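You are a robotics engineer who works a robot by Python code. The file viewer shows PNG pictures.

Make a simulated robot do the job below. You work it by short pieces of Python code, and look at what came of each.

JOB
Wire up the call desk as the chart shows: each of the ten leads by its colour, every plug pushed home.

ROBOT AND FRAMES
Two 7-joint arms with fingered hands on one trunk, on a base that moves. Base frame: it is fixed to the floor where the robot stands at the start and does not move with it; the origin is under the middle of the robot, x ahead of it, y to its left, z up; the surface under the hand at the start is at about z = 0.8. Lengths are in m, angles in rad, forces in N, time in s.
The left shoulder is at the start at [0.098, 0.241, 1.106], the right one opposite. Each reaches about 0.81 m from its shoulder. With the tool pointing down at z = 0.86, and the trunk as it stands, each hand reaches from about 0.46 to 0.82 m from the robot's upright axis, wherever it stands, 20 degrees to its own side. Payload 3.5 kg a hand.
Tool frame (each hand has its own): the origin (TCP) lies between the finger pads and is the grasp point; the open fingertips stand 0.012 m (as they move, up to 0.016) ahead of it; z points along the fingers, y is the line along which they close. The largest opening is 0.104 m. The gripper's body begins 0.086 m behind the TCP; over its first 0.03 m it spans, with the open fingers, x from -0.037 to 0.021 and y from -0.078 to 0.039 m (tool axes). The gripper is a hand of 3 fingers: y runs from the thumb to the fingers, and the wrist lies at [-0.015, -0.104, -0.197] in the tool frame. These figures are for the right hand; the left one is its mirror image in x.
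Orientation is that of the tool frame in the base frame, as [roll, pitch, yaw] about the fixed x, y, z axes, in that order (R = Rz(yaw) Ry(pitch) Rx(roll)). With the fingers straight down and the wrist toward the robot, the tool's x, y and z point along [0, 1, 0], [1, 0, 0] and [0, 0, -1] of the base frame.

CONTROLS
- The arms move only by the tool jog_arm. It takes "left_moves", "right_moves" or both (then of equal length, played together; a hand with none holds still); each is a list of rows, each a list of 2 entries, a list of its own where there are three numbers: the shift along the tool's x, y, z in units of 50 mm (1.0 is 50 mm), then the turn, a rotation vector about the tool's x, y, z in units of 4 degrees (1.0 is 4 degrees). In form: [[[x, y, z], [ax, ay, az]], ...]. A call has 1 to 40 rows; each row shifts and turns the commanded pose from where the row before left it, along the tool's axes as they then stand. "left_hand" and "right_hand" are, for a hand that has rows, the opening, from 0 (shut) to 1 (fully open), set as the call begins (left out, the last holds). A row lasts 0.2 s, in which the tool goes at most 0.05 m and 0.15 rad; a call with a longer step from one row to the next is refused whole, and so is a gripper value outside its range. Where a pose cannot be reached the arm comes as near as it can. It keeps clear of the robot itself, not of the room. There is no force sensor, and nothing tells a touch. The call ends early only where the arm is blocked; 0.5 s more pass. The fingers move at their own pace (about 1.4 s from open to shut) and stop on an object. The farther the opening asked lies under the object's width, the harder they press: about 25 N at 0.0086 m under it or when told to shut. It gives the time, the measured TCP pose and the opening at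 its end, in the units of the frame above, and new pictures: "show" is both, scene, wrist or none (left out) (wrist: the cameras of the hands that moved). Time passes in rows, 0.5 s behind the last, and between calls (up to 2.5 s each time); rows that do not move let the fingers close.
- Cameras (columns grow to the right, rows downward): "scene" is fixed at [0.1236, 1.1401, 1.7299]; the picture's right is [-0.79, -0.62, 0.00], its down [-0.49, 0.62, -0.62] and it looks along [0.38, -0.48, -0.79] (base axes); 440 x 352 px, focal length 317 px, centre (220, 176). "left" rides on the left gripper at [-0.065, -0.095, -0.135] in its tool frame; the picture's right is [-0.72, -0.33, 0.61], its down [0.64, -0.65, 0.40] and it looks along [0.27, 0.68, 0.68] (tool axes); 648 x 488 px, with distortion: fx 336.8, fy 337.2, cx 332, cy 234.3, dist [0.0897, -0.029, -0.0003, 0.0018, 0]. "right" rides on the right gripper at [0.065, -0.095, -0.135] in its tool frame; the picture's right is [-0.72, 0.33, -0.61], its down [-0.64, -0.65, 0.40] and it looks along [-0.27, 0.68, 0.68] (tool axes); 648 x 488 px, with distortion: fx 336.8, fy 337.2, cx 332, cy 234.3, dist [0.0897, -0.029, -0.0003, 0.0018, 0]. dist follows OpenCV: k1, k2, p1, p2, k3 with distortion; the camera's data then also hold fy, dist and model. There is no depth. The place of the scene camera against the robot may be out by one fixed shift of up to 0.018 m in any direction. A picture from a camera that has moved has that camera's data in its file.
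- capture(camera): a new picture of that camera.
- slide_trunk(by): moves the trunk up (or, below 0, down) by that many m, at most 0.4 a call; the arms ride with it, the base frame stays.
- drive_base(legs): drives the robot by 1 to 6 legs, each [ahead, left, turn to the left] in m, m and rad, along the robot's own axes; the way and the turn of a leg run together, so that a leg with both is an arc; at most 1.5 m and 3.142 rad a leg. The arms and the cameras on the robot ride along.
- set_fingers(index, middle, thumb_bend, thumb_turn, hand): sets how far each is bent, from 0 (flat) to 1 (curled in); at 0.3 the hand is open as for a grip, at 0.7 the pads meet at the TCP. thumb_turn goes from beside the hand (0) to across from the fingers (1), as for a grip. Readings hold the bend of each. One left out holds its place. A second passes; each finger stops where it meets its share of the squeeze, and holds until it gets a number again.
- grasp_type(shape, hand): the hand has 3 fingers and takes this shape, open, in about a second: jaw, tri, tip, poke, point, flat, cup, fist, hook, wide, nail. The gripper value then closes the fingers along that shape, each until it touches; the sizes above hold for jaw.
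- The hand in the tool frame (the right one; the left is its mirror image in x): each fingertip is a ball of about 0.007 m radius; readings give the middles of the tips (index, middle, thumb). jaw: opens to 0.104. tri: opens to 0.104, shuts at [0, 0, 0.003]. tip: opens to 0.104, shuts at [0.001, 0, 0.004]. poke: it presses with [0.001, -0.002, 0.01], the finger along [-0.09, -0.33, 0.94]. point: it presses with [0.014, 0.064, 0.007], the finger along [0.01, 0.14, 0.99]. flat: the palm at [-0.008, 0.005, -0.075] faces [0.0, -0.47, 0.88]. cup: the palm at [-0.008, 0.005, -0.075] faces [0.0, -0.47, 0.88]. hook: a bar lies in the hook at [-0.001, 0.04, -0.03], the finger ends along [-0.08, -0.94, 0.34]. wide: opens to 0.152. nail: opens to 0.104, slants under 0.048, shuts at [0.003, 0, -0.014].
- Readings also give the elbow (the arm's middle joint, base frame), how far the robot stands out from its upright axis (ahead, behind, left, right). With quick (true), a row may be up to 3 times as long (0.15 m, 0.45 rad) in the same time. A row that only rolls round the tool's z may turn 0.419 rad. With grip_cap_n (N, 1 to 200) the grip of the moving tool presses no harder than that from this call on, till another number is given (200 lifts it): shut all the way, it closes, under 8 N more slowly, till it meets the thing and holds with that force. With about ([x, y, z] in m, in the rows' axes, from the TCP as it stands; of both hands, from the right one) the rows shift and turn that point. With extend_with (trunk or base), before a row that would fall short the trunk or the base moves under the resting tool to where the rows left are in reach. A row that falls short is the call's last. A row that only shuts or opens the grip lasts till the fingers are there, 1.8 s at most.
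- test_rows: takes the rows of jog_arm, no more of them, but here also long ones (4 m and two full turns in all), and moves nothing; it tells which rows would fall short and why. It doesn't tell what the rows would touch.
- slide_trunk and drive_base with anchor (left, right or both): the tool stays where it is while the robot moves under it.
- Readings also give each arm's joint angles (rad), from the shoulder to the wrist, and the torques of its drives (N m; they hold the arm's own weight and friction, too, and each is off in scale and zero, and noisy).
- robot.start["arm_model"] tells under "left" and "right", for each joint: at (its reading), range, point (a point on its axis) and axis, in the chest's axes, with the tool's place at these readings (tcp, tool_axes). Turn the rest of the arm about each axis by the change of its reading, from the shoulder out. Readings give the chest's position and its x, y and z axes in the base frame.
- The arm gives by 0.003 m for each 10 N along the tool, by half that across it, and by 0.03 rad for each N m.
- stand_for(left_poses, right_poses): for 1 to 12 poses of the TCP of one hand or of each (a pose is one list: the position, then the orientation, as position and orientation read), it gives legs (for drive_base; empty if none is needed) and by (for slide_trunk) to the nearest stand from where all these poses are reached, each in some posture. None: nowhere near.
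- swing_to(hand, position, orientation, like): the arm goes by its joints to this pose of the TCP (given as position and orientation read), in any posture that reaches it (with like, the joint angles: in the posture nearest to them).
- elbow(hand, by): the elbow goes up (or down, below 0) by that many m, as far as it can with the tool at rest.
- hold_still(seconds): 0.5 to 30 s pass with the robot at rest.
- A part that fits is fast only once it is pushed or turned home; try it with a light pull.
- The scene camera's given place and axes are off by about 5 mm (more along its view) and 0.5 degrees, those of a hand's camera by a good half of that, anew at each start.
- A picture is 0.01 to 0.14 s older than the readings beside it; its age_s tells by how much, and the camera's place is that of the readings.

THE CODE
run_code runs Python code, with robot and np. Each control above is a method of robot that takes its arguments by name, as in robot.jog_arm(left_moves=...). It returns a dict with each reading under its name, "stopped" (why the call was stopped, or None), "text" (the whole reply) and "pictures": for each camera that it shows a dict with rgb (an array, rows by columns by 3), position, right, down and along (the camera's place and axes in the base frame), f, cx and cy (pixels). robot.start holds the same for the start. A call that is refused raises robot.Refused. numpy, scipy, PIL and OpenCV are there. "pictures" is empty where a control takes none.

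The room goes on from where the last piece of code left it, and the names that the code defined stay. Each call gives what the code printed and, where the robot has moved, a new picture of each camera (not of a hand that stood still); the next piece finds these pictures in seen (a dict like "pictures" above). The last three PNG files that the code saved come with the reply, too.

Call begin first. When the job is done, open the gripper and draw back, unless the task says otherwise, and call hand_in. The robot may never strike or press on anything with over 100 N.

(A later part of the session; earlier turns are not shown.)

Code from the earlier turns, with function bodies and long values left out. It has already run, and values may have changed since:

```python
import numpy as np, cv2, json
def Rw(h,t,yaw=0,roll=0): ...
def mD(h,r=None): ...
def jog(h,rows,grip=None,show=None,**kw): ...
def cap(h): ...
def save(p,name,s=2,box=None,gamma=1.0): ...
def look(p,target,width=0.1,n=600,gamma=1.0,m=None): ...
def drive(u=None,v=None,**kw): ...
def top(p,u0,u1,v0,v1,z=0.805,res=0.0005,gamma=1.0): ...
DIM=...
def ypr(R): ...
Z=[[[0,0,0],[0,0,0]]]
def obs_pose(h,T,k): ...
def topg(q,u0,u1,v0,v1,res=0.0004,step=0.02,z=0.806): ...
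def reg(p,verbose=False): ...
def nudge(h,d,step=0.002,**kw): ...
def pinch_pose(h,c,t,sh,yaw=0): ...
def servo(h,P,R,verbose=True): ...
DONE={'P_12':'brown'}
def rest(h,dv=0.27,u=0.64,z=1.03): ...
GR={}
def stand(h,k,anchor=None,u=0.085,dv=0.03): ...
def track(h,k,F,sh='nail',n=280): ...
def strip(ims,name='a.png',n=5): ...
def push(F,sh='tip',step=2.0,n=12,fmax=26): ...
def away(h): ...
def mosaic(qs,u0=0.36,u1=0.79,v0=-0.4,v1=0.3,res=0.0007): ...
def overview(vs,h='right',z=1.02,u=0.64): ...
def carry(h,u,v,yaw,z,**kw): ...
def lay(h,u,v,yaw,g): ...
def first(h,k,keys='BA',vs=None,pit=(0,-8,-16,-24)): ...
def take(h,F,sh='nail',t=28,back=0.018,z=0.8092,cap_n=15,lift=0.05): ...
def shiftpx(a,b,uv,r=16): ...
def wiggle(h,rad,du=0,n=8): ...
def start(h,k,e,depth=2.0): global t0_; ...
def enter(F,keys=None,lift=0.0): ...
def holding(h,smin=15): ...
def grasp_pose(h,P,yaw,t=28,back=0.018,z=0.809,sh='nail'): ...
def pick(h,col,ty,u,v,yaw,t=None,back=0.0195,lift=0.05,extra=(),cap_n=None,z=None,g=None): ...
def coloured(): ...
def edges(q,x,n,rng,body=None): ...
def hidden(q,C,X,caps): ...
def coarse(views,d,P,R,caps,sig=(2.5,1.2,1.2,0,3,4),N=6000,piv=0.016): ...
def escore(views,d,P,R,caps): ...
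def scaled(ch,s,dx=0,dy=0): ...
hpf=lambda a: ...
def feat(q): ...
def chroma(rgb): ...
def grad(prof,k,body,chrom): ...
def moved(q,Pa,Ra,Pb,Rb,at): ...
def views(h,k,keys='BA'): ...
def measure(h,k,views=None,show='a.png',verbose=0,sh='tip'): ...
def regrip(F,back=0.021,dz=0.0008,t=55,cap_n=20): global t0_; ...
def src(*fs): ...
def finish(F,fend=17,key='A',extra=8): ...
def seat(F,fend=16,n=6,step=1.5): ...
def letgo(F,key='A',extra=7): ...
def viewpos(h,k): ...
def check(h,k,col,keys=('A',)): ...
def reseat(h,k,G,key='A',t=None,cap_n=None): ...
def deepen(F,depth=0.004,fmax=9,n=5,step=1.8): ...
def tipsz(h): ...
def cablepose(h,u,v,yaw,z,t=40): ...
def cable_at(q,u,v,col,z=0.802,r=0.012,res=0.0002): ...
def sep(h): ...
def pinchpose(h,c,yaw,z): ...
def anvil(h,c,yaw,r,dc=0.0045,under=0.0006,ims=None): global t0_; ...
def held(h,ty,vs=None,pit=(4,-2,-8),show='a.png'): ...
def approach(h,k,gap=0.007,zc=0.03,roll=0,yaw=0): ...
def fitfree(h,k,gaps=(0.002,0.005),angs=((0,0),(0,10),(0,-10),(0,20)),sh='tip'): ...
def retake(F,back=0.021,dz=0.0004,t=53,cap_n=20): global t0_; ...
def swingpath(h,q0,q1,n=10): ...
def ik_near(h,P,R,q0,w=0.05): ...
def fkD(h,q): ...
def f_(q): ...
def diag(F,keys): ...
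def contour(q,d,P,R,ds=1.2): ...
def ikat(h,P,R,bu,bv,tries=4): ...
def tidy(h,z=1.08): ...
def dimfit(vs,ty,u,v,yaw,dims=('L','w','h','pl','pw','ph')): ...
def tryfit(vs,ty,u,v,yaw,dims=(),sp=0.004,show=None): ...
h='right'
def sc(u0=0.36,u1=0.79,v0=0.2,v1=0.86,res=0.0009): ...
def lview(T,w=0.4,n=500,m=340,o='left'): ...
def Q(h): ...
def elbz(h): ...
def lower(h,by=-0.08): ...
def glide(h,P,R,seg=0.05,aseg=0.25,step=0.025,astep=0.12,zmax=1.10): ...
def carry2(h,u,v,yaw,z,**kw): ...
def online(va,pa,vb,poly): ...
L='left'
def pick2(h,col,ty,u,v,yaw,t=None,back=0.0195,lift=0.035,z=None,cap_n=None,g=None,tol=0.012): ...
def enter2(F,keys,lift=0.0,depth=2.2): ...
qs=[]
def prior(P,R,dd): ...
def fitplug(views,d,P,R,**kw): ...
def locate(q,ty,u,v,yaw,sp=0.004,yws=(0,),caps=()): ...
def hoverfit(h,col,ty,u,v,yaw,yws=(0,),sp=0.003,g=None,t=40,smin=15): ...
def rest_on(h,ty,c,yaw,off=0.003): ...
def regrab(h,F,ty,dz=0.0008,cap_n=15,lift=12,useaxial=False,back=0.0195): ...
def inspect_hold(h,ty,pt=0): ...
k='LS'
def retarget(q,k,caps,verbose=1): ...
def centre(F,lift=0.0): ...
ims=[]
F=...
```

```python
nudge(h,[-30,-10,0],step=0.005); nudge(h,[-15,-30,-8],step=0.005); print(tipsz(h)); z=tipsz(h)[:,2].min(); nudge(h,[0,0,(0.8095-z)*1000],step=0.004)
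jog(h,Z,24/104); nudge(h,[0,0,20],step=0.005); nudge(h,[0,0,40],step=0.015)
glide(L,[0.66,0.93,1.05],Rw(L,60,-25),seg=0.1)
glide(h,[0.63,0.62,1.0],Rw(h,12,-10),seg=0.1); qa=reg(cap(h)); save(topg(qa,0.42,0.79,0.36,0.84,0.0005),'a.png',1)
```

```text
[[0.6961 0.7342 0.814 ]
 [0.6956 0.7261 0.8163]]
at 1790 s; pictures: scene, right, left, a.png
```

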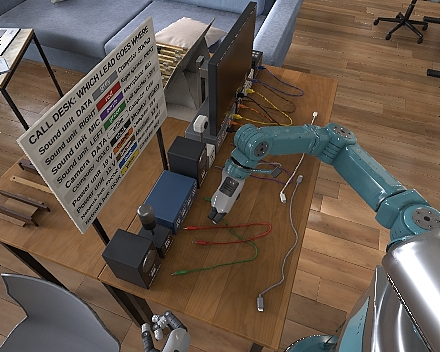

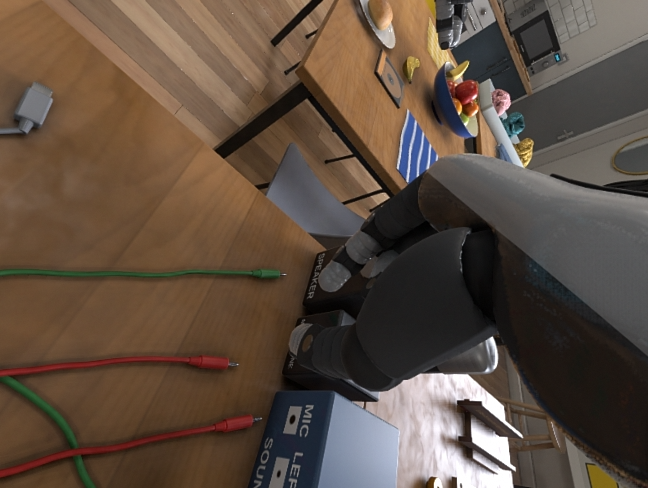

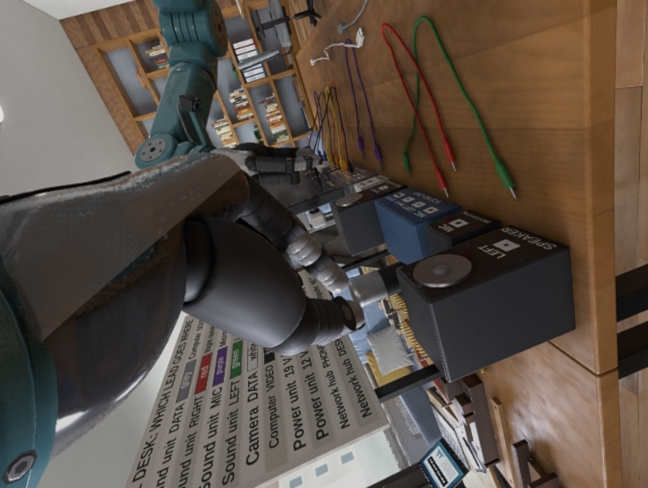

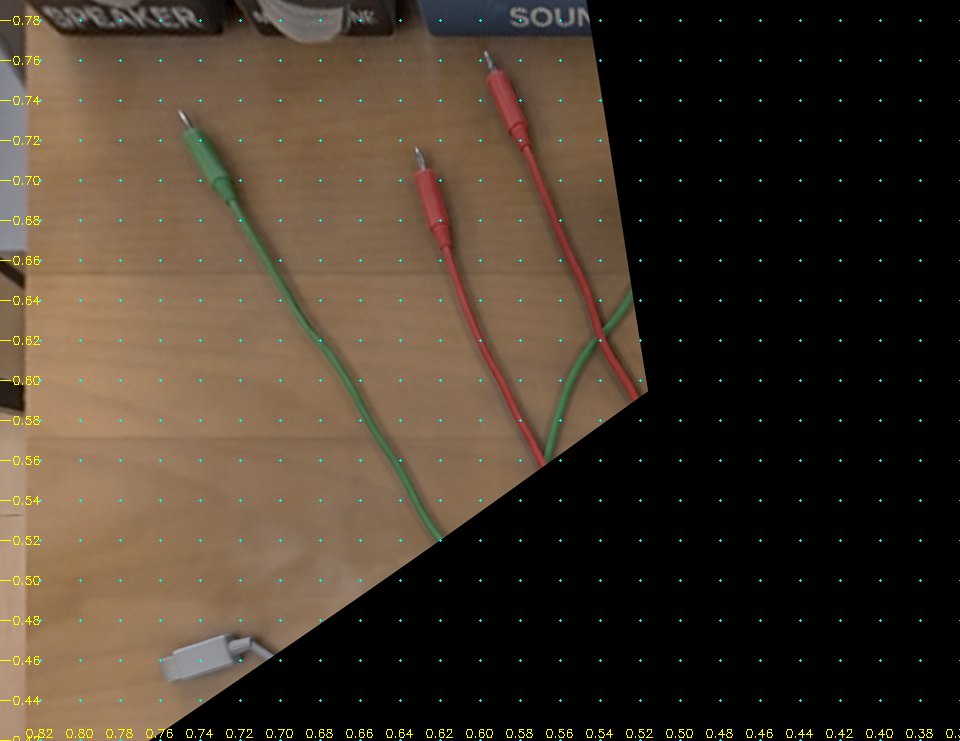

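```python
def regrab2(h,ty,F,aim=0.3,cap_n=12,back=0.020):
    corr=0.0009
    for i in range(4):
        yw,pt=ypr(F['R'])[:2]; hy=ypr(mD(h)[1]@pinch_pose(h,[0,0,0],GR[h]['t'],'tip')[1].T)[0]; ax=F['P']-F['R'][:,0]*back; c=tipsz(h).mean(0)
        assert ax[2]>0.8078,'not on the cable'
        e=ax-c; e[2]=0; c=c+e*min(1,0.003/max(np.linalg.norm(e),1e-6))
        GR[h]['t']=float(np.clip(52-pt,44,58)); P,R=pinchpose(h,c,0.7*yw+0.3*hy,ax[2]-0.0006+aim/1000+corr)
        servo(h,P,R,False); servo(h,P,R,False); z0=tipsz(h)[:,2].mean(); jog(h,Z,0.0,grip_cap_n=cap_n); GR[h].update(drop=aim/1000,back=back)
        F=held(h,ty,pit=(pt+3,pt-3),show='b.png'); o=F['pinch'][2]; print(' axis %.4f open tips %.4f closed %.4f offset %.1f sep %.1f'%(ax[2],z0,tipsz(h)[:,2].mean(),o,sep(h)))
        if abs(o-aim)<0.85: break
        corr+=(aim-o)/1000*0.6; jog(h,Z,(DIM[ty]['w']+2)/104); GR[h]['drop']=o/1000; F=held(h,ty,pit=(pt+5,pt,pt-5))
    nudge(h,[0,0,12],step=0.005); F=inspect_hold(h,ty,pt); return F
drive(0.085,0.66); tidy(h,1.03); glide(L,*obs_pose(L,np.array([0.70,0.80,0.84]),'A'),seg=0.1)
F,q=hoverfit(h,'green','j35',0.723,0.7445,28)
c,a,wd=cable_at(qa,0.64,0.607,'red'); print(c,a,wd)
take(h,F,sh='tip',t=54,back=0.019,z=0.8062,cap_n=6,lift=0.012)
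if holding(h):
    F=rest_on(h,'j35',c,-5); glide(L,*obs_pose(L,np.array([0.68,0.63,0.815]),'A'),seg=0.1); F=held(h,'j35',pit=(12,5,-2,-9))
```

```text
base [0.0878 0.6687 0.0003]
right q [1.395, 0.733, -0.675, 1.752, 1.543, -1.562, -0.59] elbow [0.4105 0.235  1.0331]
j35 score 41 [0.7224 0.7435 0.8051] yaw 30.2 med 0.14
[0.6395 0.6083] 20.178269855262126 4.446294935473641
tips z [0.8071 0.8084]
sep closed 20.3 lifted 20.1 [  1.    8.3   4.   -0.5 -11.7   3.8]
sep on cable 19.9 [0.811  0.8132]
tip [0.6735 0.596  0.8097] ypr [-19.3   0.6   2.1] sd [0.7  0.86 0.35 0.63 2.16] pinch in plug [-21.6   1.3   1.4] med 0.16
tip [0.6756 0.6065 0.8074] ypr [-5.5  3.9  1.7] sd [0.26 0.61 0.26 0.42 1.12] pinch in plug [-21.6  -0.7   1.8] med 0.21
at 1816 s; pictures: scene, right, left, c.png, a.png
```

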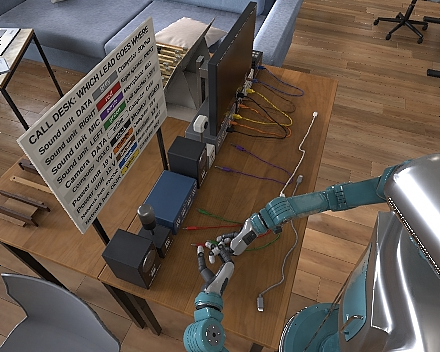

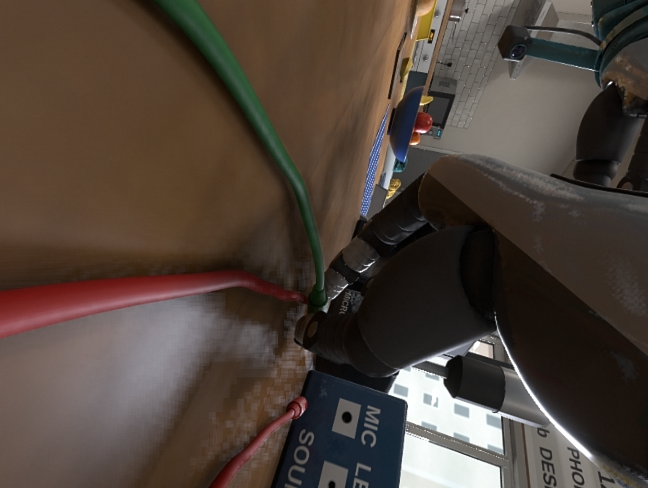

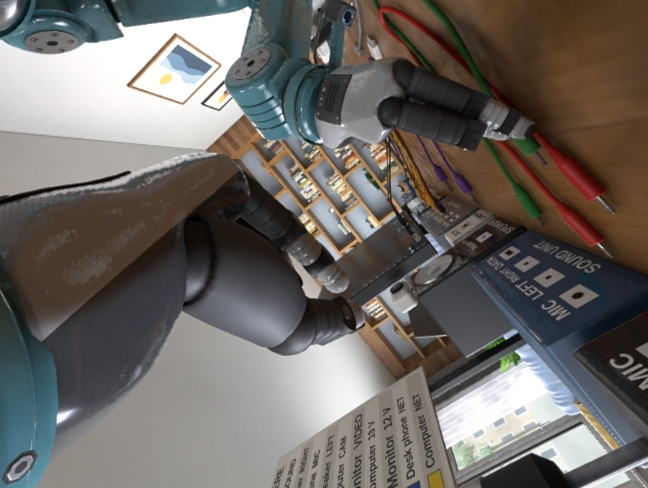

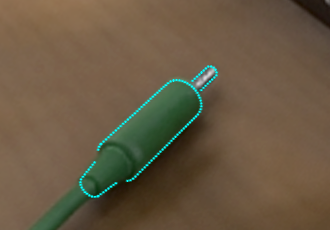

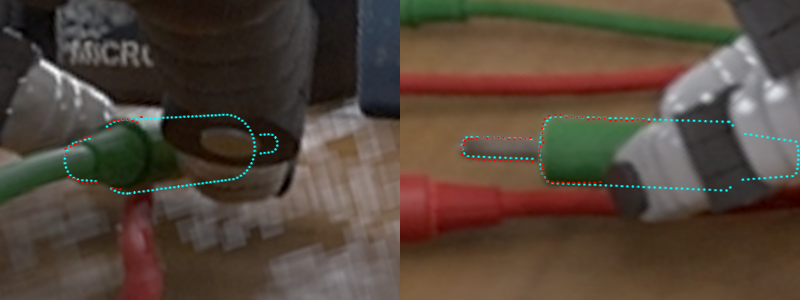

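```python
F=regrab2(h,'j35',F)
```

```text
tip [0.6761 0.606  0.8082] ypr [-5.9  1.9  1.8] sd [0.23 0.56 0.26 0.44 1.13] pinch in plug [-22.4   0.1   0.4] med 0.17
 axis 0.8097 open tips 0.8098 closed 0.8098 offset 0.4 sep 19.8
tip [0.6767 0.6041 0.8201] ypr [-7.8  1.9  1.5] sd [0.37 0.57 0.29 0.43 1.1 ] pinch in plug [-22.7   0.7   0.2] med 0.12
sep 19.8 {'sh': 'tip', 't': 50.0, 'back': np.float64(0.022669147459870916), 'drop': np.float64(0.000245693231266077)}
at 1820 s; pictures: scene, right, b.png
```

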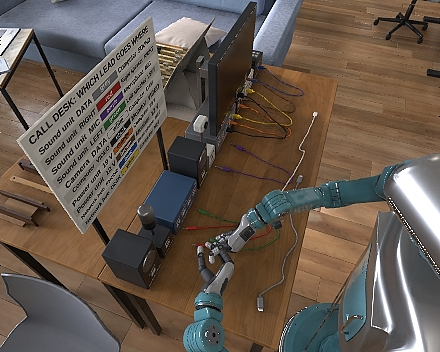

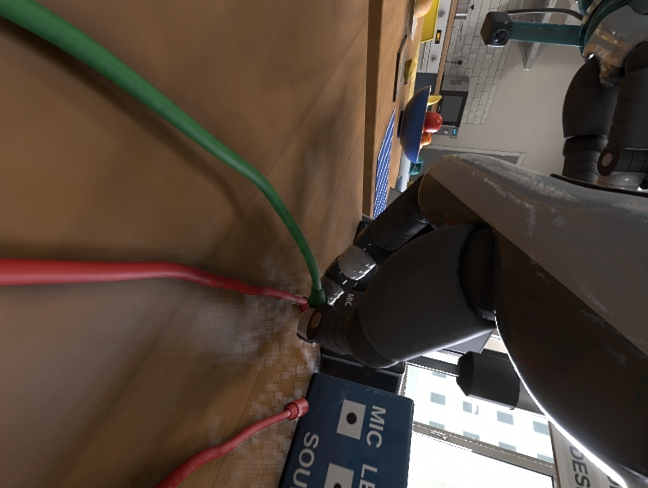

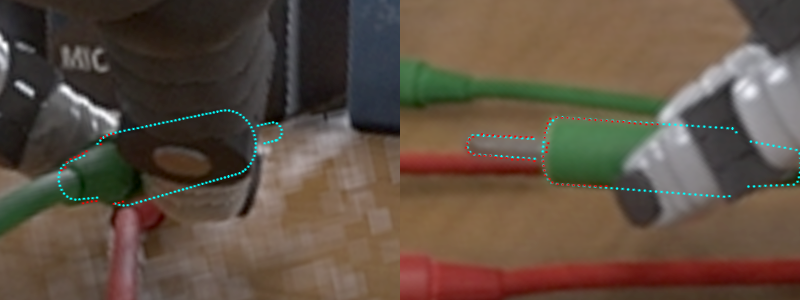

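```python
glide(L,[0.66,0.86,1.02],Rw(L,65,-30),seg=0.15); carry(h,0.68,0.64,0,0.85,step=0.03); drive(0.085,0.80); tidy(h,1.03)
approach(h,k,zc=0.0); F=first(h,k,['B','A'],pit=(4,-2,-8))
F=enter2(F,['B','A'],depth=3.0)
if F['in']: F=deepen(F,depth=0.0075,fmax=8,n=6)
else: save(F['im'],'a.png',1)
```

```text
base [0.0863 0.7987 0.0003]
right q [1.508, 0.66, -1.66, 1.984, 0.356, -0.613, 0.021] elbow [0.4277 0.3945 1.031 ]
hand shift between views [ 0.22 -0.35 -0.07]
scores [(56, -2), (56, -2), (55, -2)]
tip [0.7654 0.7719 0.8411] ypr [-1.2 -1.8  2. ] sd [0.07 0.16 0.1  0.22 0.4 ] pinch in plug [-21.9  -0.8  -0.1] med 0.18
==> tip - socket (mm) [-9.07 -0.18  0.97] n [2, 6, 6]
hand shift between views [ 0.16 -0.17  0.32]
tip [0.7699 0.7745 0.84  ] ypr [ 3.6 -0.3  2.1] sd [0.07 0.17 0.1  0.22 0.43] pinch in plug [-21.4  -1.1   0.3] med 0.15
==> tip - socket (mm) [-4.55  2.43 -0.09] n [2, 6, 6]
hand shift between views [ 0.05 -0.02  0.04]
tip [0.7696 0.7734 0.8407] ypr [ 1.8 -1.2  2.1] sd [0.07 0.17 0.12 0.26 0.45] pinch in plug [-21.1  -1.2   0.3] med 0.14
==> tip - socket (mm) [-4.92  1.4   0.57] n [2, 7, 6]
  bias spread [-0.   0.2 -0.2  0.2  0.1 -0.2  0.2 -0.2] plate shift [0. 0. 0.] [2, 2, 2, 2]
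 gap 11.0 ang [ 3.3 -0.1] F [ 3.2  0.4 -1.1] give 0.9 pinch [-21.3  -1.1   0.3] sep 19.9 x [ 1.2 -0.7] med 0.17
in
 gap 10.2 ang [2.  0.4] F [ 4.2  0.4 -0.8] give 1.3 pinch [-20.7  -1.1   0.3] sep 19.9 x [ 1.2 -0.7] med 0.14
 gap 9.1 ang [0.9 0.1] F [ 5.7  0.6 -0.6] give 1.6 pinch [-20.3  -1.    0.4] sep 19.9 x [ 1.2 -0.7] med 0.14
 gap 6.6 ang [0.3 0.6] F [ 5.1  1.2 -0.9] give 1.3 pinch [-21.   -1.2   0.4] sep 20.5 x [1.2 0. ] med 0.17
 gap 6.2 ang [0.2 0.6] F [ 8.1  2.2 -1.7] give 2.3 pinch [-20.5  -1.1   0.3] sep 20.5 x [1.2 0. ] med 0.13
at 1849 s; pictures: scene, right, left, b.png, a.png
```

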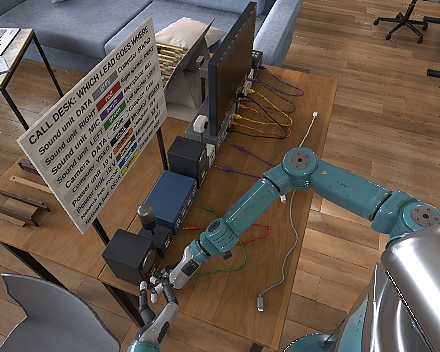

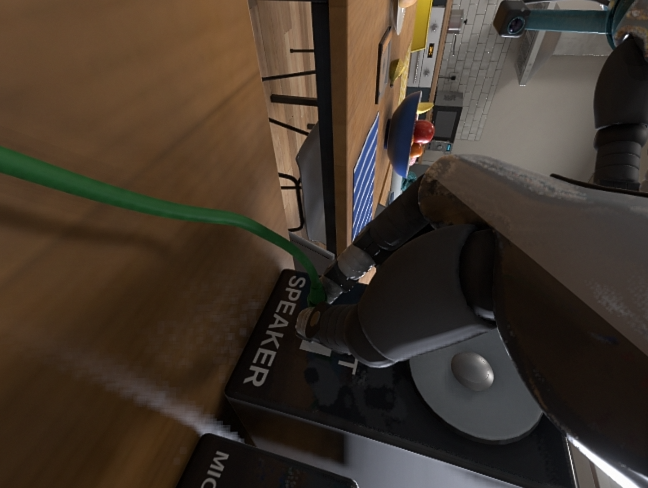

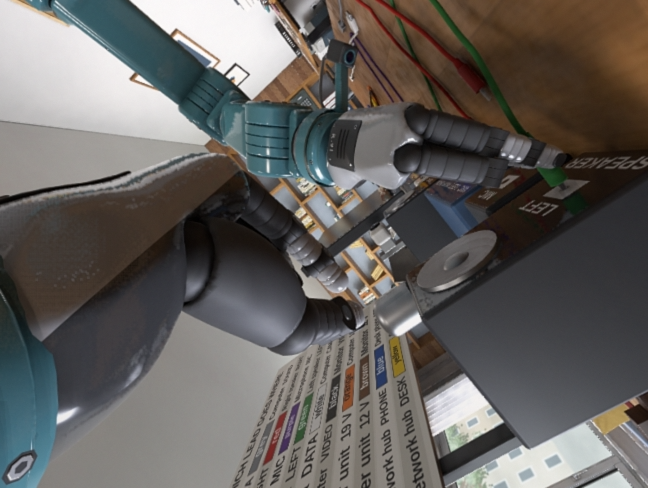

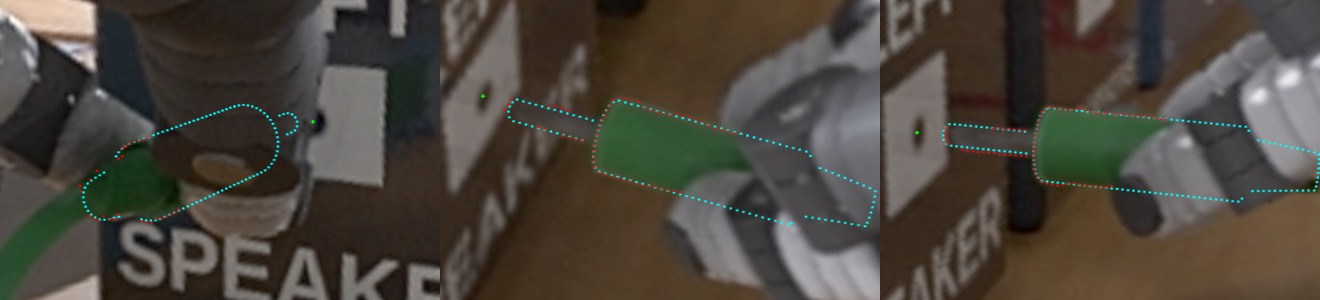

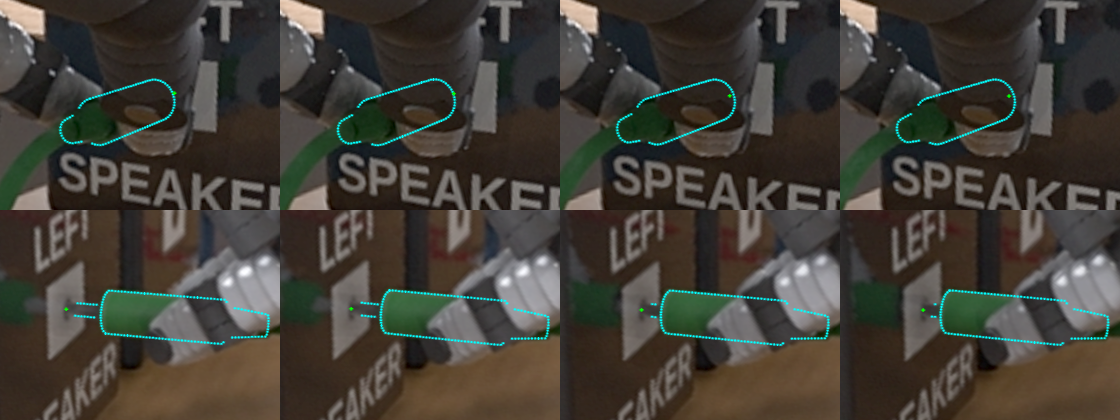

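```python
jog(h,Z,0.0,grip_cap_n=20); F=push(F); F=seat(F,17)
print(F['gap'],F['f'],F['pinch'],F['ang'])
```

```text
gap 5.4 ang [0.1 0.6] F [ 8.6  0.5 -0.3] give 2.8 pinch [-20.1  -0.7  -0.4] sep 19.6 x [0.9 1.5] med 0.14
 gap 4.9 ang [-1.6 -1.2] F [10.6  0.9 -0.6] give 3.7 pinch [-20.2  -1.7  -0. ] sep 17.7 x [1.4 1.5] med 0.13
 gap 4.5 ang [-1.1 -1. ] F [12.1 -0.1 -0.4] give 5.2 pinch [-20.1  -1.7   0. ] sep 17.7 x [1.4 1.5] med 0.13
 gap 3.8 ang [-1.  -0.2] F [15.6  1.3 -1. ] give 6.5 pinch [-20.1  -1.8   0.1] sep 17.7 x [1.4 1.5] med 0.19
 gap 0.2 ang [0.7 0.8] F [12.5 -0.2 -0.2] give 5.3 pinch [-20.5  -1.8  -0. ] sep 17.7 x [1.4 1.5] med 0.14
 gap 0.1 ang [ 0.8 -0.2] F [16.1  2.  -2.3] give 5.8 pinch [-19.9  -1.6  -0.2] sep 18.1 x [1.7 1.5] med 0.15
 gap 0.2 ang [0.9 0. ] F [16.1  1.6 -0.8] give 6.9 pinch [-19.5  -1.3  -0.2] sep 18.1 x [1.7 1.5] med 0.11
 gap 0.2 ang [ 0.4 -0.1] F [21.1  3.2 -0.9] give 7.6 pinch [-18.6  -1.1  -0.1] sep 18.1 x [1.7 1.5] med 0.13
0.00018938044654825958 [21.1  3.2 -0.9] [-18.6448  -1.0894  -0.0622] [ 0.4 -0.1]
at 1855 s; pictures: scene, right, a.png
```

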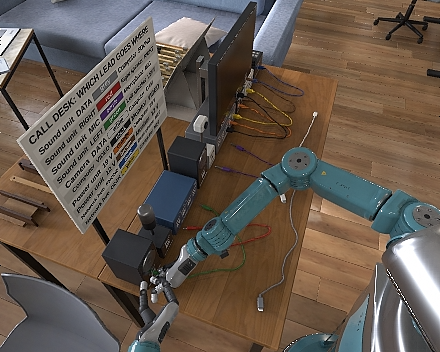

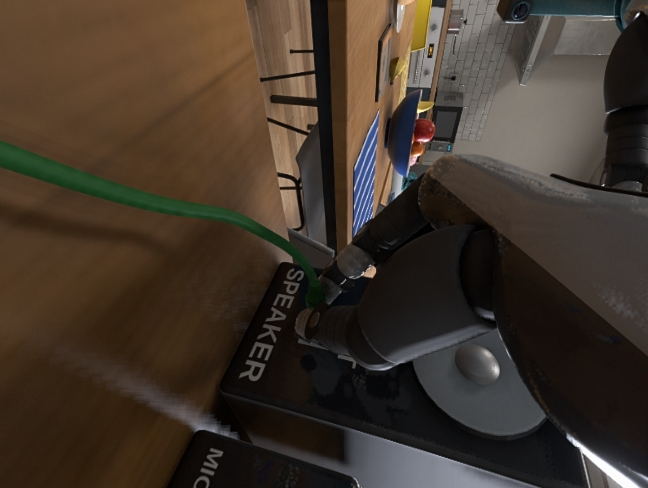

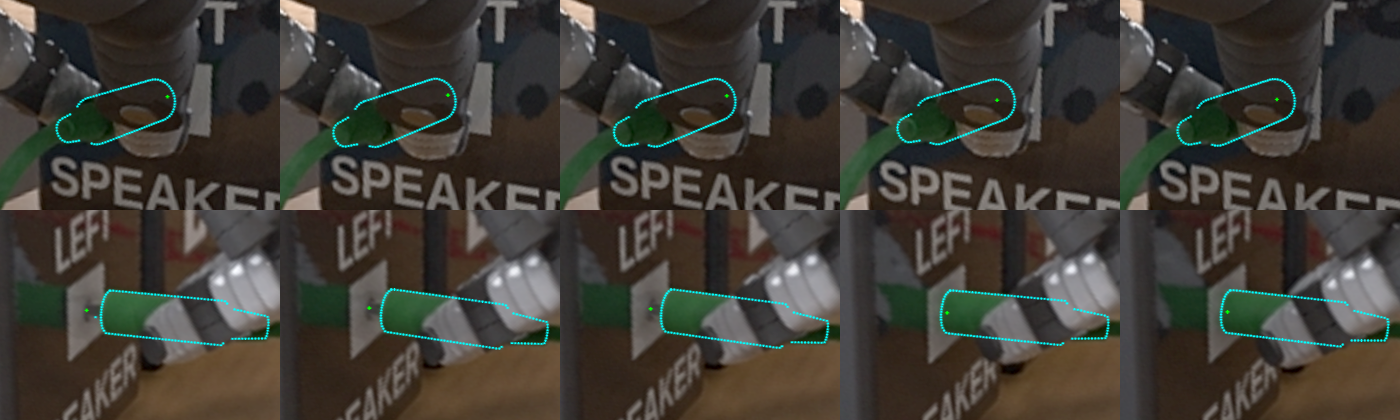

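```python
G=letgo(F,'A'); DONE['LS']='green'; away(h)
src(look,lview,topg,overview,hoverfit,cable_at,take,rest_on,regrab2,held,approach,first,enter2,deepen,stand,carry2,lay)
```

```text
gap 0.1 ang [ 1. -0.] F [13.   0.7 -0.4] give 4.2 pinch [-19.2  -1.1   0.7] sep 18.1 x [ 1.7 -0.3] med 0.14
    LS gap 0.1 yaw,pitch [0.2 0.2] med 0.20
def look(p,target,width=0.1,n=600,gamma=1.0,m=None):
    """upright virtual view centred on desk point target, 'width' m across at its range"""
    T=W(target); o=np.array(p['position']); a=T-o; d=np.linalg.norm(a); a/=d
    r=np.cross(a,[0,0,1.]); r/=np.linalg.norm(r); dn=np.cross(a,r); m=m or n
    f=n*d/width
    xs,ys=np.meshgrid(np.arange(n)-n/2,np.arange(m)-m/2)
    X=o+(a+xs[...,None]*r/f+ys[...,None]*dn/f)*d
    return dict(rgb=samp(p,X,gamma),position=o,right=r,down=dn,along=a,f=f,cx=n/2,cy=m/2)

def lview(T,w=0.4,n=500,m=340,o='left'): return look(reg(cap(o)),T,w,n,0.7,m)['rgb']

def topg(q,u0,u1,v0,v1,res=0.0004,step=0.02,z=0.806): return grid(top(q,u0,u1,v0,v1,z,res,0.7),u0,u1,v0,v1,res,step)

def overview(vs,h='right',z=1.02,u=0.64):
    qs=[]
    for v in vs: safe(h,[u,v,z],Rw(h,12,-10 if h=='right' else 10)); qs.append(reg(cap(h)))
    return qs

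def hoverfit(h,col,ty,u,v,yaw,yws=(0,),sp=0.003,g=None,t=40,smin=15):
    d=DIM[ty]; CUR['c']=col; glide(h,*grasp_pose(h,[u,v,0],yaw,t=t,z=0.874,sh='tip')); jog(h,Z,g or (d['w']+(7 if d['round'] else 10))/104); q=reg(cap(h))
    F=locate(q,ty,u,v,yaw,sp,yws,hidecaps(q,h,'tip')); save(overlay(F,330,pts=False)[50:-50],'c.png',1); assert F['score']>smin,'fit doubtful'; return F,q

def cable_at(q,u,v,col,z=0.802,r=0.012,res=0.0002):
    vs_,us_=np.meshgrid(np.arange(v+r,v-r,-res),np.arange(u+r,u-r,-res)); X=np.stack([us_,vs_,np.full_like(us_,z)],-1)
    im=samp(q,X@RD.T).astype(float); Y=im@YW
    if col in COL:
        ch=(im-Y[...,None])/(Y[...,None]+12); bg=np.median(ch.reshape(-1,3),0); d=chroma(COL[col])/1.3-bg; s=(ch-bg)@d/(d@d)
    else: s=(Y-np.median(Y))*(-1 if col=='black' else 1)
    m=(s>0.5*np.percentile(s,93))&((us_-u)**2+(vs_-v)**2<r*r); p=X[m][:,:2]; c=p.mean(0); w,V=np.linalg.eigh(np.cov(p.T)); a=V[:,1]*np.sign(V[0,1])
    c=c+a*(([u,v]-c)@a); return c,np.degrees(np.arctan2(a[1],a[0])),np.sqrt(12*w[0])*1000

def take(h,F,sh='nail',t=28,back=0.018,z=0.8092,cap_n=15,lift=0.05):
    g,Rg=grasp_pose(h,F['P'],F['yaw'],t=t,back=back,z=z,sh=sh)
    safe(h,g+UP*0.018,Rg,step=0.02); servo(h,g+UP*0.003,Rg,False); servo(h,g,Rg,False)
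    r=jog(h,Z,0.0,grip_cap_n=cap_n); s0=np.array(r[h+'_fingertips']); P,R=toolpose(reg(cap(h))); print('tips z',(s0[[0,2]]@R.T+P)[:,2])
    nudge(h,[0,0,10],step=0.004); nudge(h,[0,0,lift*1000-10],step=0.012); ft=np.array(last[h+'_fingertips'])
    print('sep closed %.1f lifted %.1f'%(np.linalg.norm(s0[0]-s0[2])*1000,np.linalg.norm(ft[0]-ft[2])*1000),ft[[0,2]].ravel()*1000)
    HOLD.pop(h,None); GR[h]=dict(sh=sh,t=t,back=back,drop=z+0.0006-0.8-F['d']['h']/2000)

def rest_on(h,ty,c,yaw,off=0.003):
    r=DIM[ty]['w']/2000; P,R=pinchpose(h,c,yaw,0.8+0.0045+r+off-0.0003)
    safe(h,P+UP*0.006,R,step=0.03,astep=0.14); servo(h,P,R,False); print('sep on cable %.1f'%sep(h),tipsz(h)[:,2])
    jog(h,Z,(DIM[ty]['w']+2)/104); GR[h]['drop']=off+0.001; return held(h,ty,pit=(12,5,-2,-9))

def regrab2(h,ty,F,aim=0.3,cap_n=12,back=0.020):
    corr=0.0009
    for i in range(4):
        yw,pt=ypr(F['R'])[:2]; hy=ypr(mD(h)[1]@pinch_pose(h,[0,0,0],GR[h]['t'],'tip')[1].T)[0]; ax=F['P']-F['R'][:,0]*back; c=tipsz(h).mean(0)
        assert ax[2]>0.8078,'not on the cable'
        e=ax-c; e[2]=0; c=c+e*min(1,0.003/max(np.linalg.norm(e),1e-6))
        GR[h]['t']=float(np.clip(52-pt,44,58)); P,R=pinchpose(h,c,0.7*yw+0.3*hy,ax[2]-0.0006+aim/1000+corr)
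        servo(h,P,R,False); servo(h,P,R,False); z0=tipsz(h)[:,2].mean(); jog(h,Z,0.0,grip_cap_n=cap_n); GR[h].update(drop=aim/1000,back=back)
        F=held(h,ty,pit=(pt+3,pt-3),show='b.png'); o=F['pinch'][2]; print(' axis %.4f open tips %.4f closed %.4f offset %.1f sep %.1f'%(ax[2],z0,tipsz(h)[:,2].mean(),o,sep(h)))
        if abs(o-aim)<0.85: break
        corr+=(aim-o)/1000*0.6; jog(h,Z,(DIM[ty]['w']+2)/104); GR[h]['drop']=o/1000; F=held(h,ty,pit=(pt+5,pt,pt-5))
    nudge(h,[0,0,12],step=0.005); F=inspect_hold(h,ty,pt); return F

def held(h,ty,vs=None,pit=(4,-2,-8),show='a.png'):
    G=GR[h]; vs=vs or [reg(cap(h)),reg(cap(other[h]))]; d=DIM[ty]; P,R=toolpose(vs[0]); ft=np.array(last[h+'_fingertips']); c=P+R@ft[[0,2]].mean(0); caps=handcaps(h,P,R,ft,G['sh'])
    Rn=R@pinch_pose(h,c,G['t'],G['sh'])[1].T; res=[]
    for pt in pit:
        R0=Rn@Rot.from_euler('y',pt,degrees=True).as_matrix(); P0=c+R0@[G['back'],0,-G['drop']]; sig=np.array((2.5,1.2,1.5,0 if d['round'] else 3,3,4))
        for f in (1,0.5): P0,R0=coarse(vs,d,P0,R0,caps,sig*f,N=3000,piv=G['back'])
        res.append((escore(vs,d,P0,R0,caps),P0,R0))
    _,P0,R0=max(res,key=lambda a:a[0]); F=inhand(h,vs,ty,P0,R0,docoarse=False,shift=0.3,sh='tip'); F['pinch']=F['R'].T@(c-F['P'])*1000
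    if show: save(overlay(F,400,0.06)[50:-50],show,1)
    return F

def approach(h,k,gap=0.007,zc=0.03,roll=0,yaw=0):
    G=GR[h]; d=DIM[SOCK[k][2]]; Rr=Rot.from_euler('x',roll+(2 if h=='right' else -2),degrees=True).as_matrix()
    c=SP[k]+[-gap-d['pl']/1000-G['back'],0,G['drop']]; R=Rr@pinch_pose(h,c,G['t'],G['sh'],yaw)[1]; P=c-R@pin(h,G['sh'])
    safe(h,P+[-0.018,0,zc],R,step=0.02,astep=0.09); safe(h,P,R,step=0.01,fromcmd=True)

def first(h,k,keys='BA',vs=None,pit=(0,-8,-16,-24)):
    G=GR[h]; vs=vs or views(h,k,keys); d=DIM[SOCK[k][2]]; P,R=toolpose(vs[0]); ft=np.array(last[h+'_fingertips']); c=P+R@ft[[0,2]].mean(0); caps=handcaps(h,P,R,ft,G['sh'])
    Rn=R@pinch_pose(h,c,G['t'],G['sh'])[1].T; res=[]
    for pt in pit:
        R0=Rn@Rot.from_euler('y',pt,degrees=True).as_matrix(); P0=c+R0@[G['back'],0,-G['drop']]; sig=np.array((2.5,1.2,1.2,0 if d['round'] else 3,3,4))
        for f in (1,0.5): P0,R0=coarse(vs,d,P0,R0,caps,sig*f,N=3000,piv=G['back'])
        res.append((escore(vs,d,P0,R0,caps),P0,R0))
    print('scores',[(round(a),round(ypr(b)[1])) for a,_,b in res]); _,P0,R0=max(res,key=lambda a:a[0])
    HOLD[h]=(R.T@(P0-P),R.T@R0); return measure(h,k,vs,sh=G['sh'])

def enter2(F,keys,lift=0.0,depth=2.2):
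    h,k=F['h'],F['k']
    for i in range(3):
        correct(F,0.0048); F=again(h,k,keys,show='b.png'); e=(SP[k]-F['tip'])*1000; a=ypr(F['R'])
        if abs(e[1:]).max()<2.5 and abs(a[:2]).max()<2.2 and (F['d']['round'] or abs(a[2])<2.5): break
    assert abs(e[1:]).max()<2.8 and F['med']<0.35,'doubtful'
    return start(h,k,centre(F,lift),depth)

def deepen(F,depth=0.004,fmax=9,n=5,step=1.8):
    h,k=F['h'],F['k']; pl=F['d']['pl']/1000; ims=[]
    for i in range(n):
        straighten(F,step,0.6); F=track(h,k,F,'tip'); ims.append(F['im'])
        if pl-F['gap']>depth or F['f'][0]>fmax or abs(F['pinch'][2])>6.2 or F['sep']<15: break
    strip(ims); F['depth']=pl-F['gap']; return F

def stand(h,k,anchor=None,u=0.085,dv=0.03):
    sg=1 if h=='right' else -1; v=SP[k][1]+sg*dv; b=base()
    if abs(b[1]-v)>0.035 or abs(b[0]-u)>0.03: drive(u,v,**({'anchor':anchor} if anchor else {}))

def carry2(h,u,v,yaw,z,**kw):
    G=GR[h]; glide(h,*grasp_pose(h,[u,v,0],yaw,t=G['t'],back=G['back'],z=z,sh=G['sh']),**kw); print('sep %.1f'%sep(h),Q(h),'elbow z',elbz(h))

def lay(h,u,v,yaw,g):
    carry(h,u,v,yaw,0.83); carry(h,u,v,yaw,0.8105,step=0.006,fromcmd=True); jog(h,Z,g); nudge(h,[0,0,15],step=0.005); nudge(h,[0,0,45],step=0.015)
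at 1863 s; pictures: scene, right, left, b.png
```

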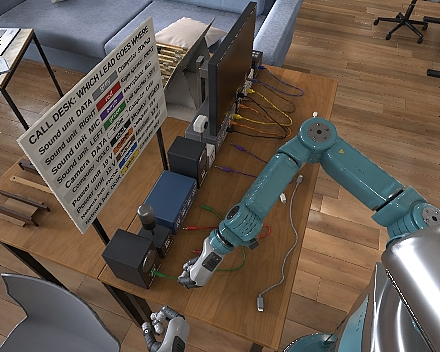

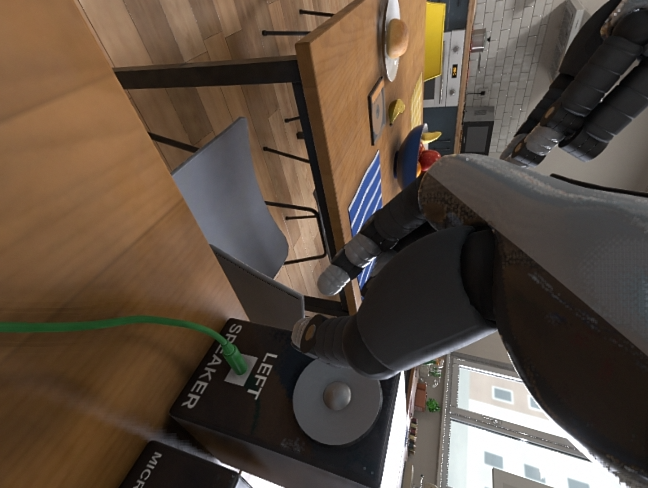

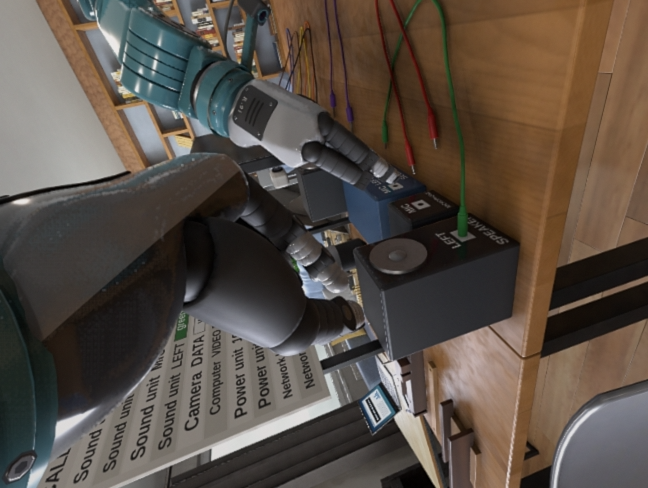

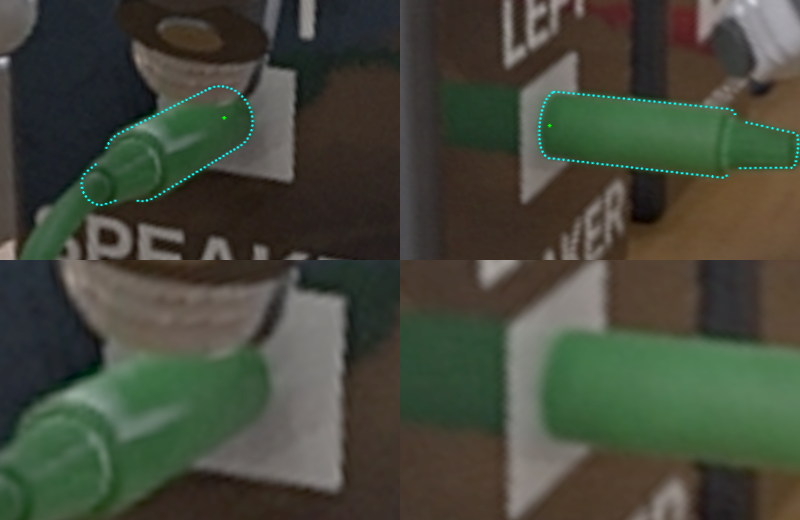

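```python
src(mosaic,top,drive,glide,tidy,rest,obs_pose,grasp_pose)
drive(0.085,0.60); tidy(h,1.03)
qs=overview([0.62,0.45])
print(Q(h))
save(topg(qs[0],0.40,0.80,0.36,0.84,0.0005,0.04),'a.png',1); save(topg(qs[1],0.40,0.80,0.16,0.66,0.0005,0.04),'b.png',1)
```

```text
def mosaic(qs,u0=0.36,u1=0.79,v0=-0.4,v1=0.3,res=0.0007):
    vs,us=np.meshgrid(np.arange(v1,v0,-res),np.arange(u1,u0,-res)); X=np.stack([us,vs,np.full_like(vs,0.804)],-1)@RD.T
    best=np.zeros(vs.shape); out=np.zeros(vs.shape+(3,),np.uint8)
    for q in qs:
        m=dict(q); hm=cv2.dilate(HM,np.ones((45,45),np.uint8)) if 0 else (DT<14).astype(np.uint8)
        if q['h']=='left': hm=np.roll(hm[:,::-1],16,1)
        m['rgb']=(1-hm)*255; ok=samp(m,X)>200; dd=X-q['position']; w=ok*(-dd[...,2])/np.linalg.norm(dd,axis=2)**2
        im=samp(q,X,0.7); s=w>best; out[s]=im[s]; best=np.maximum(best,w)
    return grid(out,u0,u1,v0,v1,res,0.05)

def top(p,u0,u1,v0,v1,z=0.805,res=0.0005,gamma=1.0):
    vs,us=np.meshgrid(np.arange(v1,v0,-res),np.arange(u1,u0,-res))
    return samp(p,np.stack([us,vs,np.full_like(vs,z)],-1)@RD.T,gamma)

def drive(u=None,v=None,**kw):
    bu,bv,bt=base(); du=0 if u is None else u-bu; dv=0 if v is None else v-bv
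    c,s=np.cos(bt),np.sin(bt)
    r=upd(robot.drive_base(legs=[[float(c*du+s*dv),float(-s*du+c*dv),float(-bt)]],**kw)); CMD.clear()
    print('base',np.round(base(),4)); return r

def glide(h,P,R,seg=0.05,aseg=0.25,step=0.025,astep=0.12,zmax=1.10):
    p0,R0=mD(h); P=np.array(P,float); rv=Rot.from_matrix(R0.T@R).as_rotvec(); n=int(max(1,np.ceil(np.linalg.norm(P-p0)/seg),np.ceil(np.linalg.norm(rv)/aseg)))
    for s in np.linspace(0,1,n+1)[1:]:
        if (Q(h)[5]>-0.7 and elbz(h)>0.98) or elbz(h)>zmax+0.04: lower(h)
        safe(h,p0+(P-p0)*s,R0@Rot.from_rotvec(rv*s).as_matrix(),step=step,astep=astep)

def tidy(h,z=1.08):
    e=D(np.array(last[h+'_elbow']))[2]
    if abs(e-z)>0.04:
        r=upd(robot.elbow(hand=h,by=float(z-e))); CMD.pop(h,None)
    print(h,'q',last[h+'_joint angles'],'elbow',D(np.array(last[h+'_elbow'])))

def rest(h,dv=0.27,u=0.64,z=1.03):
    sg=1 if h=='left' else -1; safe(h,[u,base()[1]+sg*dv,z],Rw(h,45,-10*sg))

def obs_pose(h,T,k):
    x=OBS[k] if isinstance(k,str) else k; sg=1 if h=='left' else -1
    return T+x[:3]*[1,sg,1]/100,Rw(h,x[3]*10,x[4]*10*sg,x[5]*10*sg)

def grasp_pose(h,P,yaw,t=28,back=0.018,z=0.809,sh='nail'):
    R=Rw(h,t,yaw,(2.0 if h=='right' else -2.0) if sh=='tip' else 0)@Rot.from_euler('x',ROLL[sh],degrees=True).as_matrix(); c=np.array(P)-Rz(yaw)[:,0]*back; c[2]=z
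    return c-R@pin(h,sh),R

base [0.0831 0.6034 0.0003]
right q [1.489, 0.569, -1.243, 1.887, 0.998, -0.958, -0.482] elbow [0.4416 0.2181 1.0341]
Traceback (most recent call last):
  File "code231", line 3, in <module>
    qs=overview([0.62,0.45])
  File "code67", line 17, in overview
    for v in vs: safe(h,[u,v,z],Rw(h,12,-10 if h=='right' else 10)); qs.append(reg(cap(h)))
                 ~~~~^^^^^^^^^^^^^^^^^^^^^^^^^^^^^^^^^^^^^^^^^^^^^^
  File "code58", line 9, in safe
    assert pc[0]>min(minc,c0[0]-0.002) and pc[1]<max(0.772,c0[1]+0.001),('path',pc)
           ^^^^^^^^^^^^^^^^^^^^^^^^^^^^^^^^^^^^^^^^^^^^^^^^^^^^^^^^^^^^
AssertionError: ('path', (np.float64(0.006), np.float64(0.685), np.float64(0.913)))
at 1866 s; pictures: scene, right, left
```

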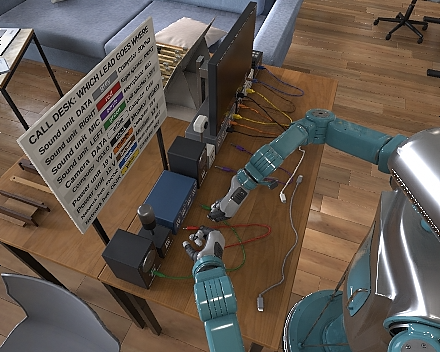

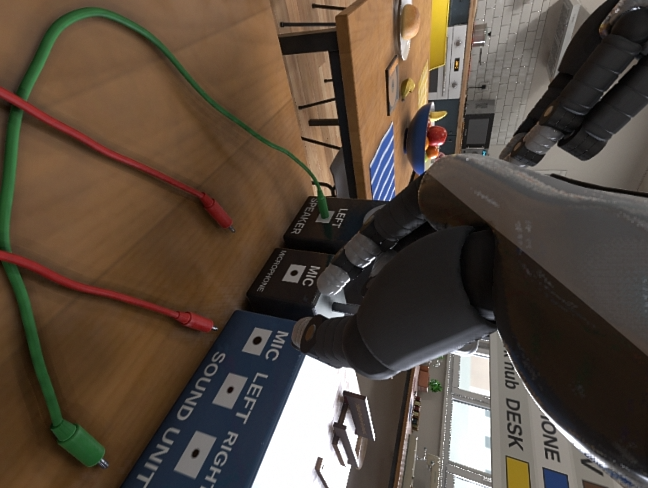

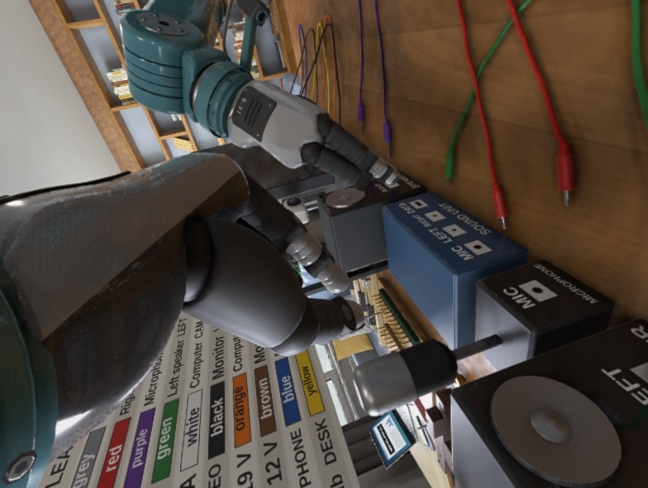

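```python
rest(L)
qs=overview([0.62,0.45])
print(Q(h))
save(topg(qs[0],0.40,0.80,0.36,0.84,0.0005,0.04),'a.png',1); save(topg(qs[1],0.40,0.80,0.16,0.66,0.0005,0.04),'b.png',1)
```

```text
[ 1.642  0.726 -0.974  1.681  1.644 -1.417 -0.536]
at 1872 s; pictures: scene, right, left, a.png, b.png
```

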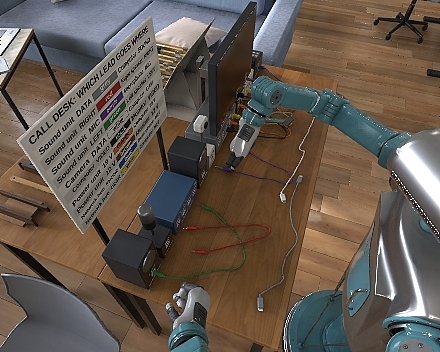

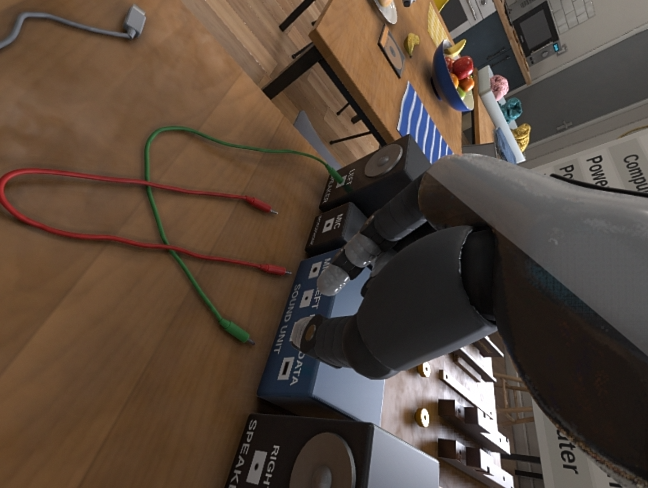

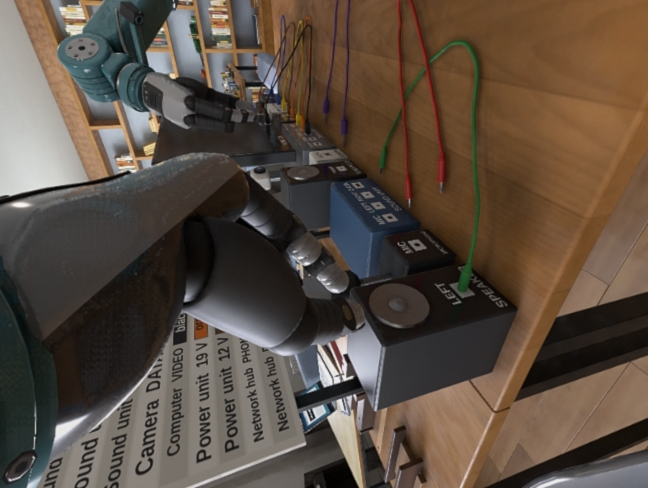

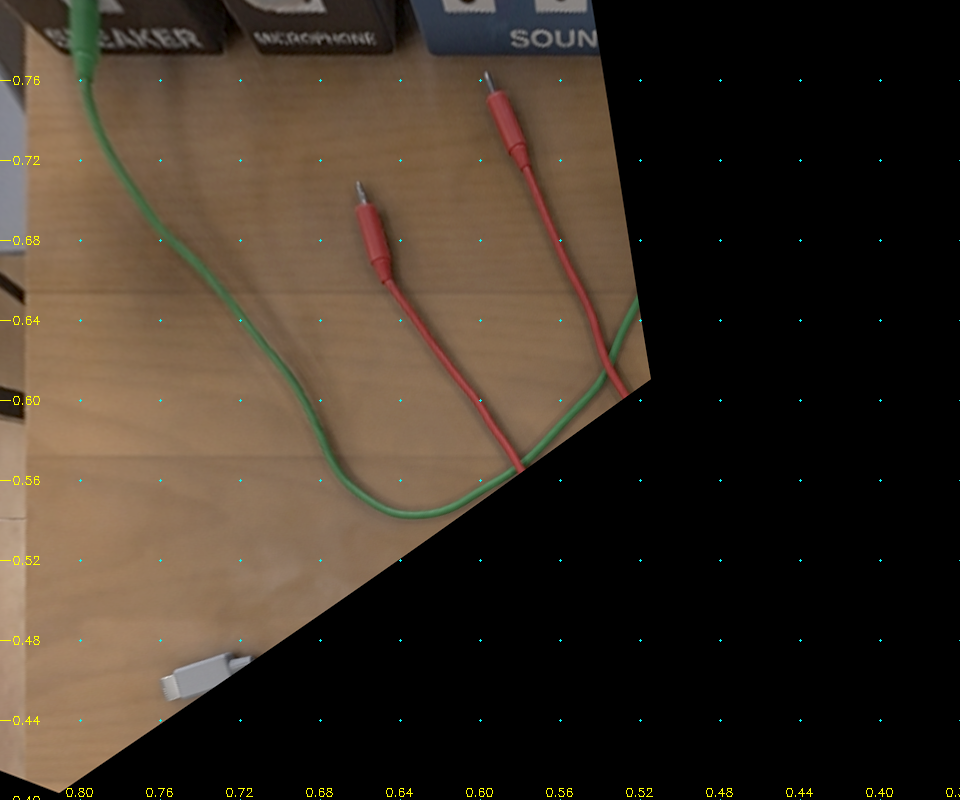

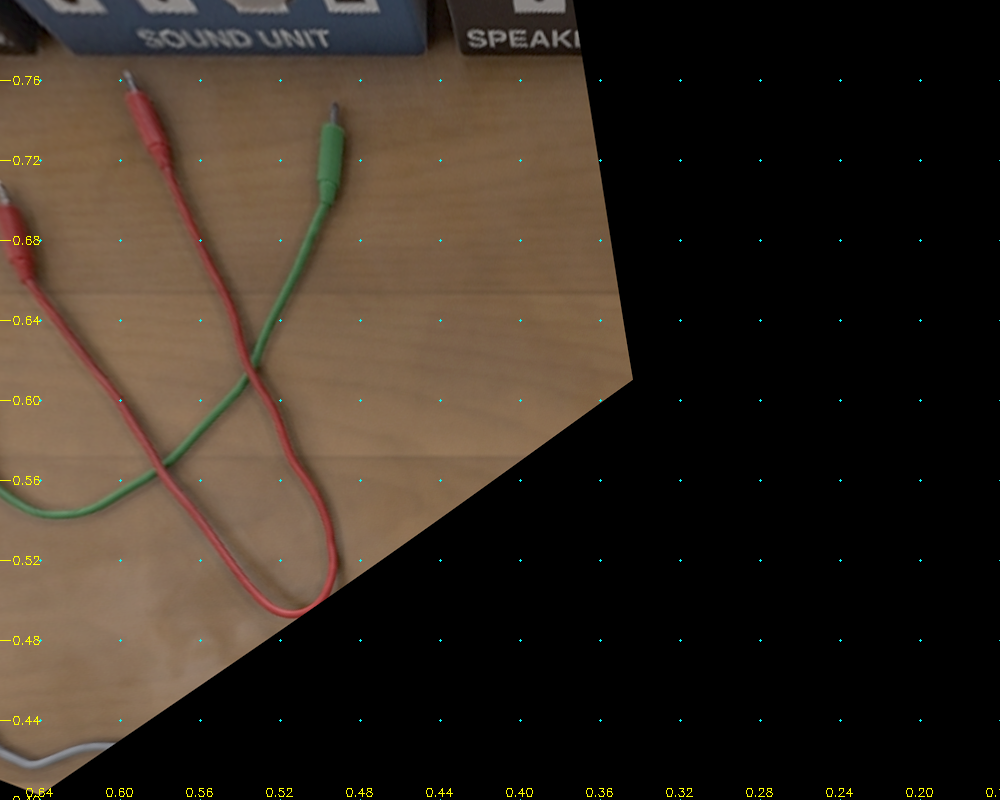

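```python
print(cable_at(qs[1],0.665,0.512,'green'),cable_at(qs[1],0.68,0.505,'green'))
F,q=hoverfit(h,'red','j35',0.7535,0.592,20)
print(F['P'],F['yaw'],F['score'])
save(topg(q,0.58,0.80,0.45,0.70,0.0003,0.02),'a.png',1)
```

```text
(array([0.6659, 0.514 ]), np.float64(-24.945296998199016), np.float64(4.980754397774576)) (array([0.681 , 0.5075]), np.float64(-22.55217024926955), np.float64(4.988220369074946))
j35 score 52 [0.7518 0.5927 0.8051] yaw 23.2 med 0.18
[0.7518 0.5927 0.8051] 23.2 51.78626636679806
at 1877 s; pictures: scene, right, c.png, a.png
```

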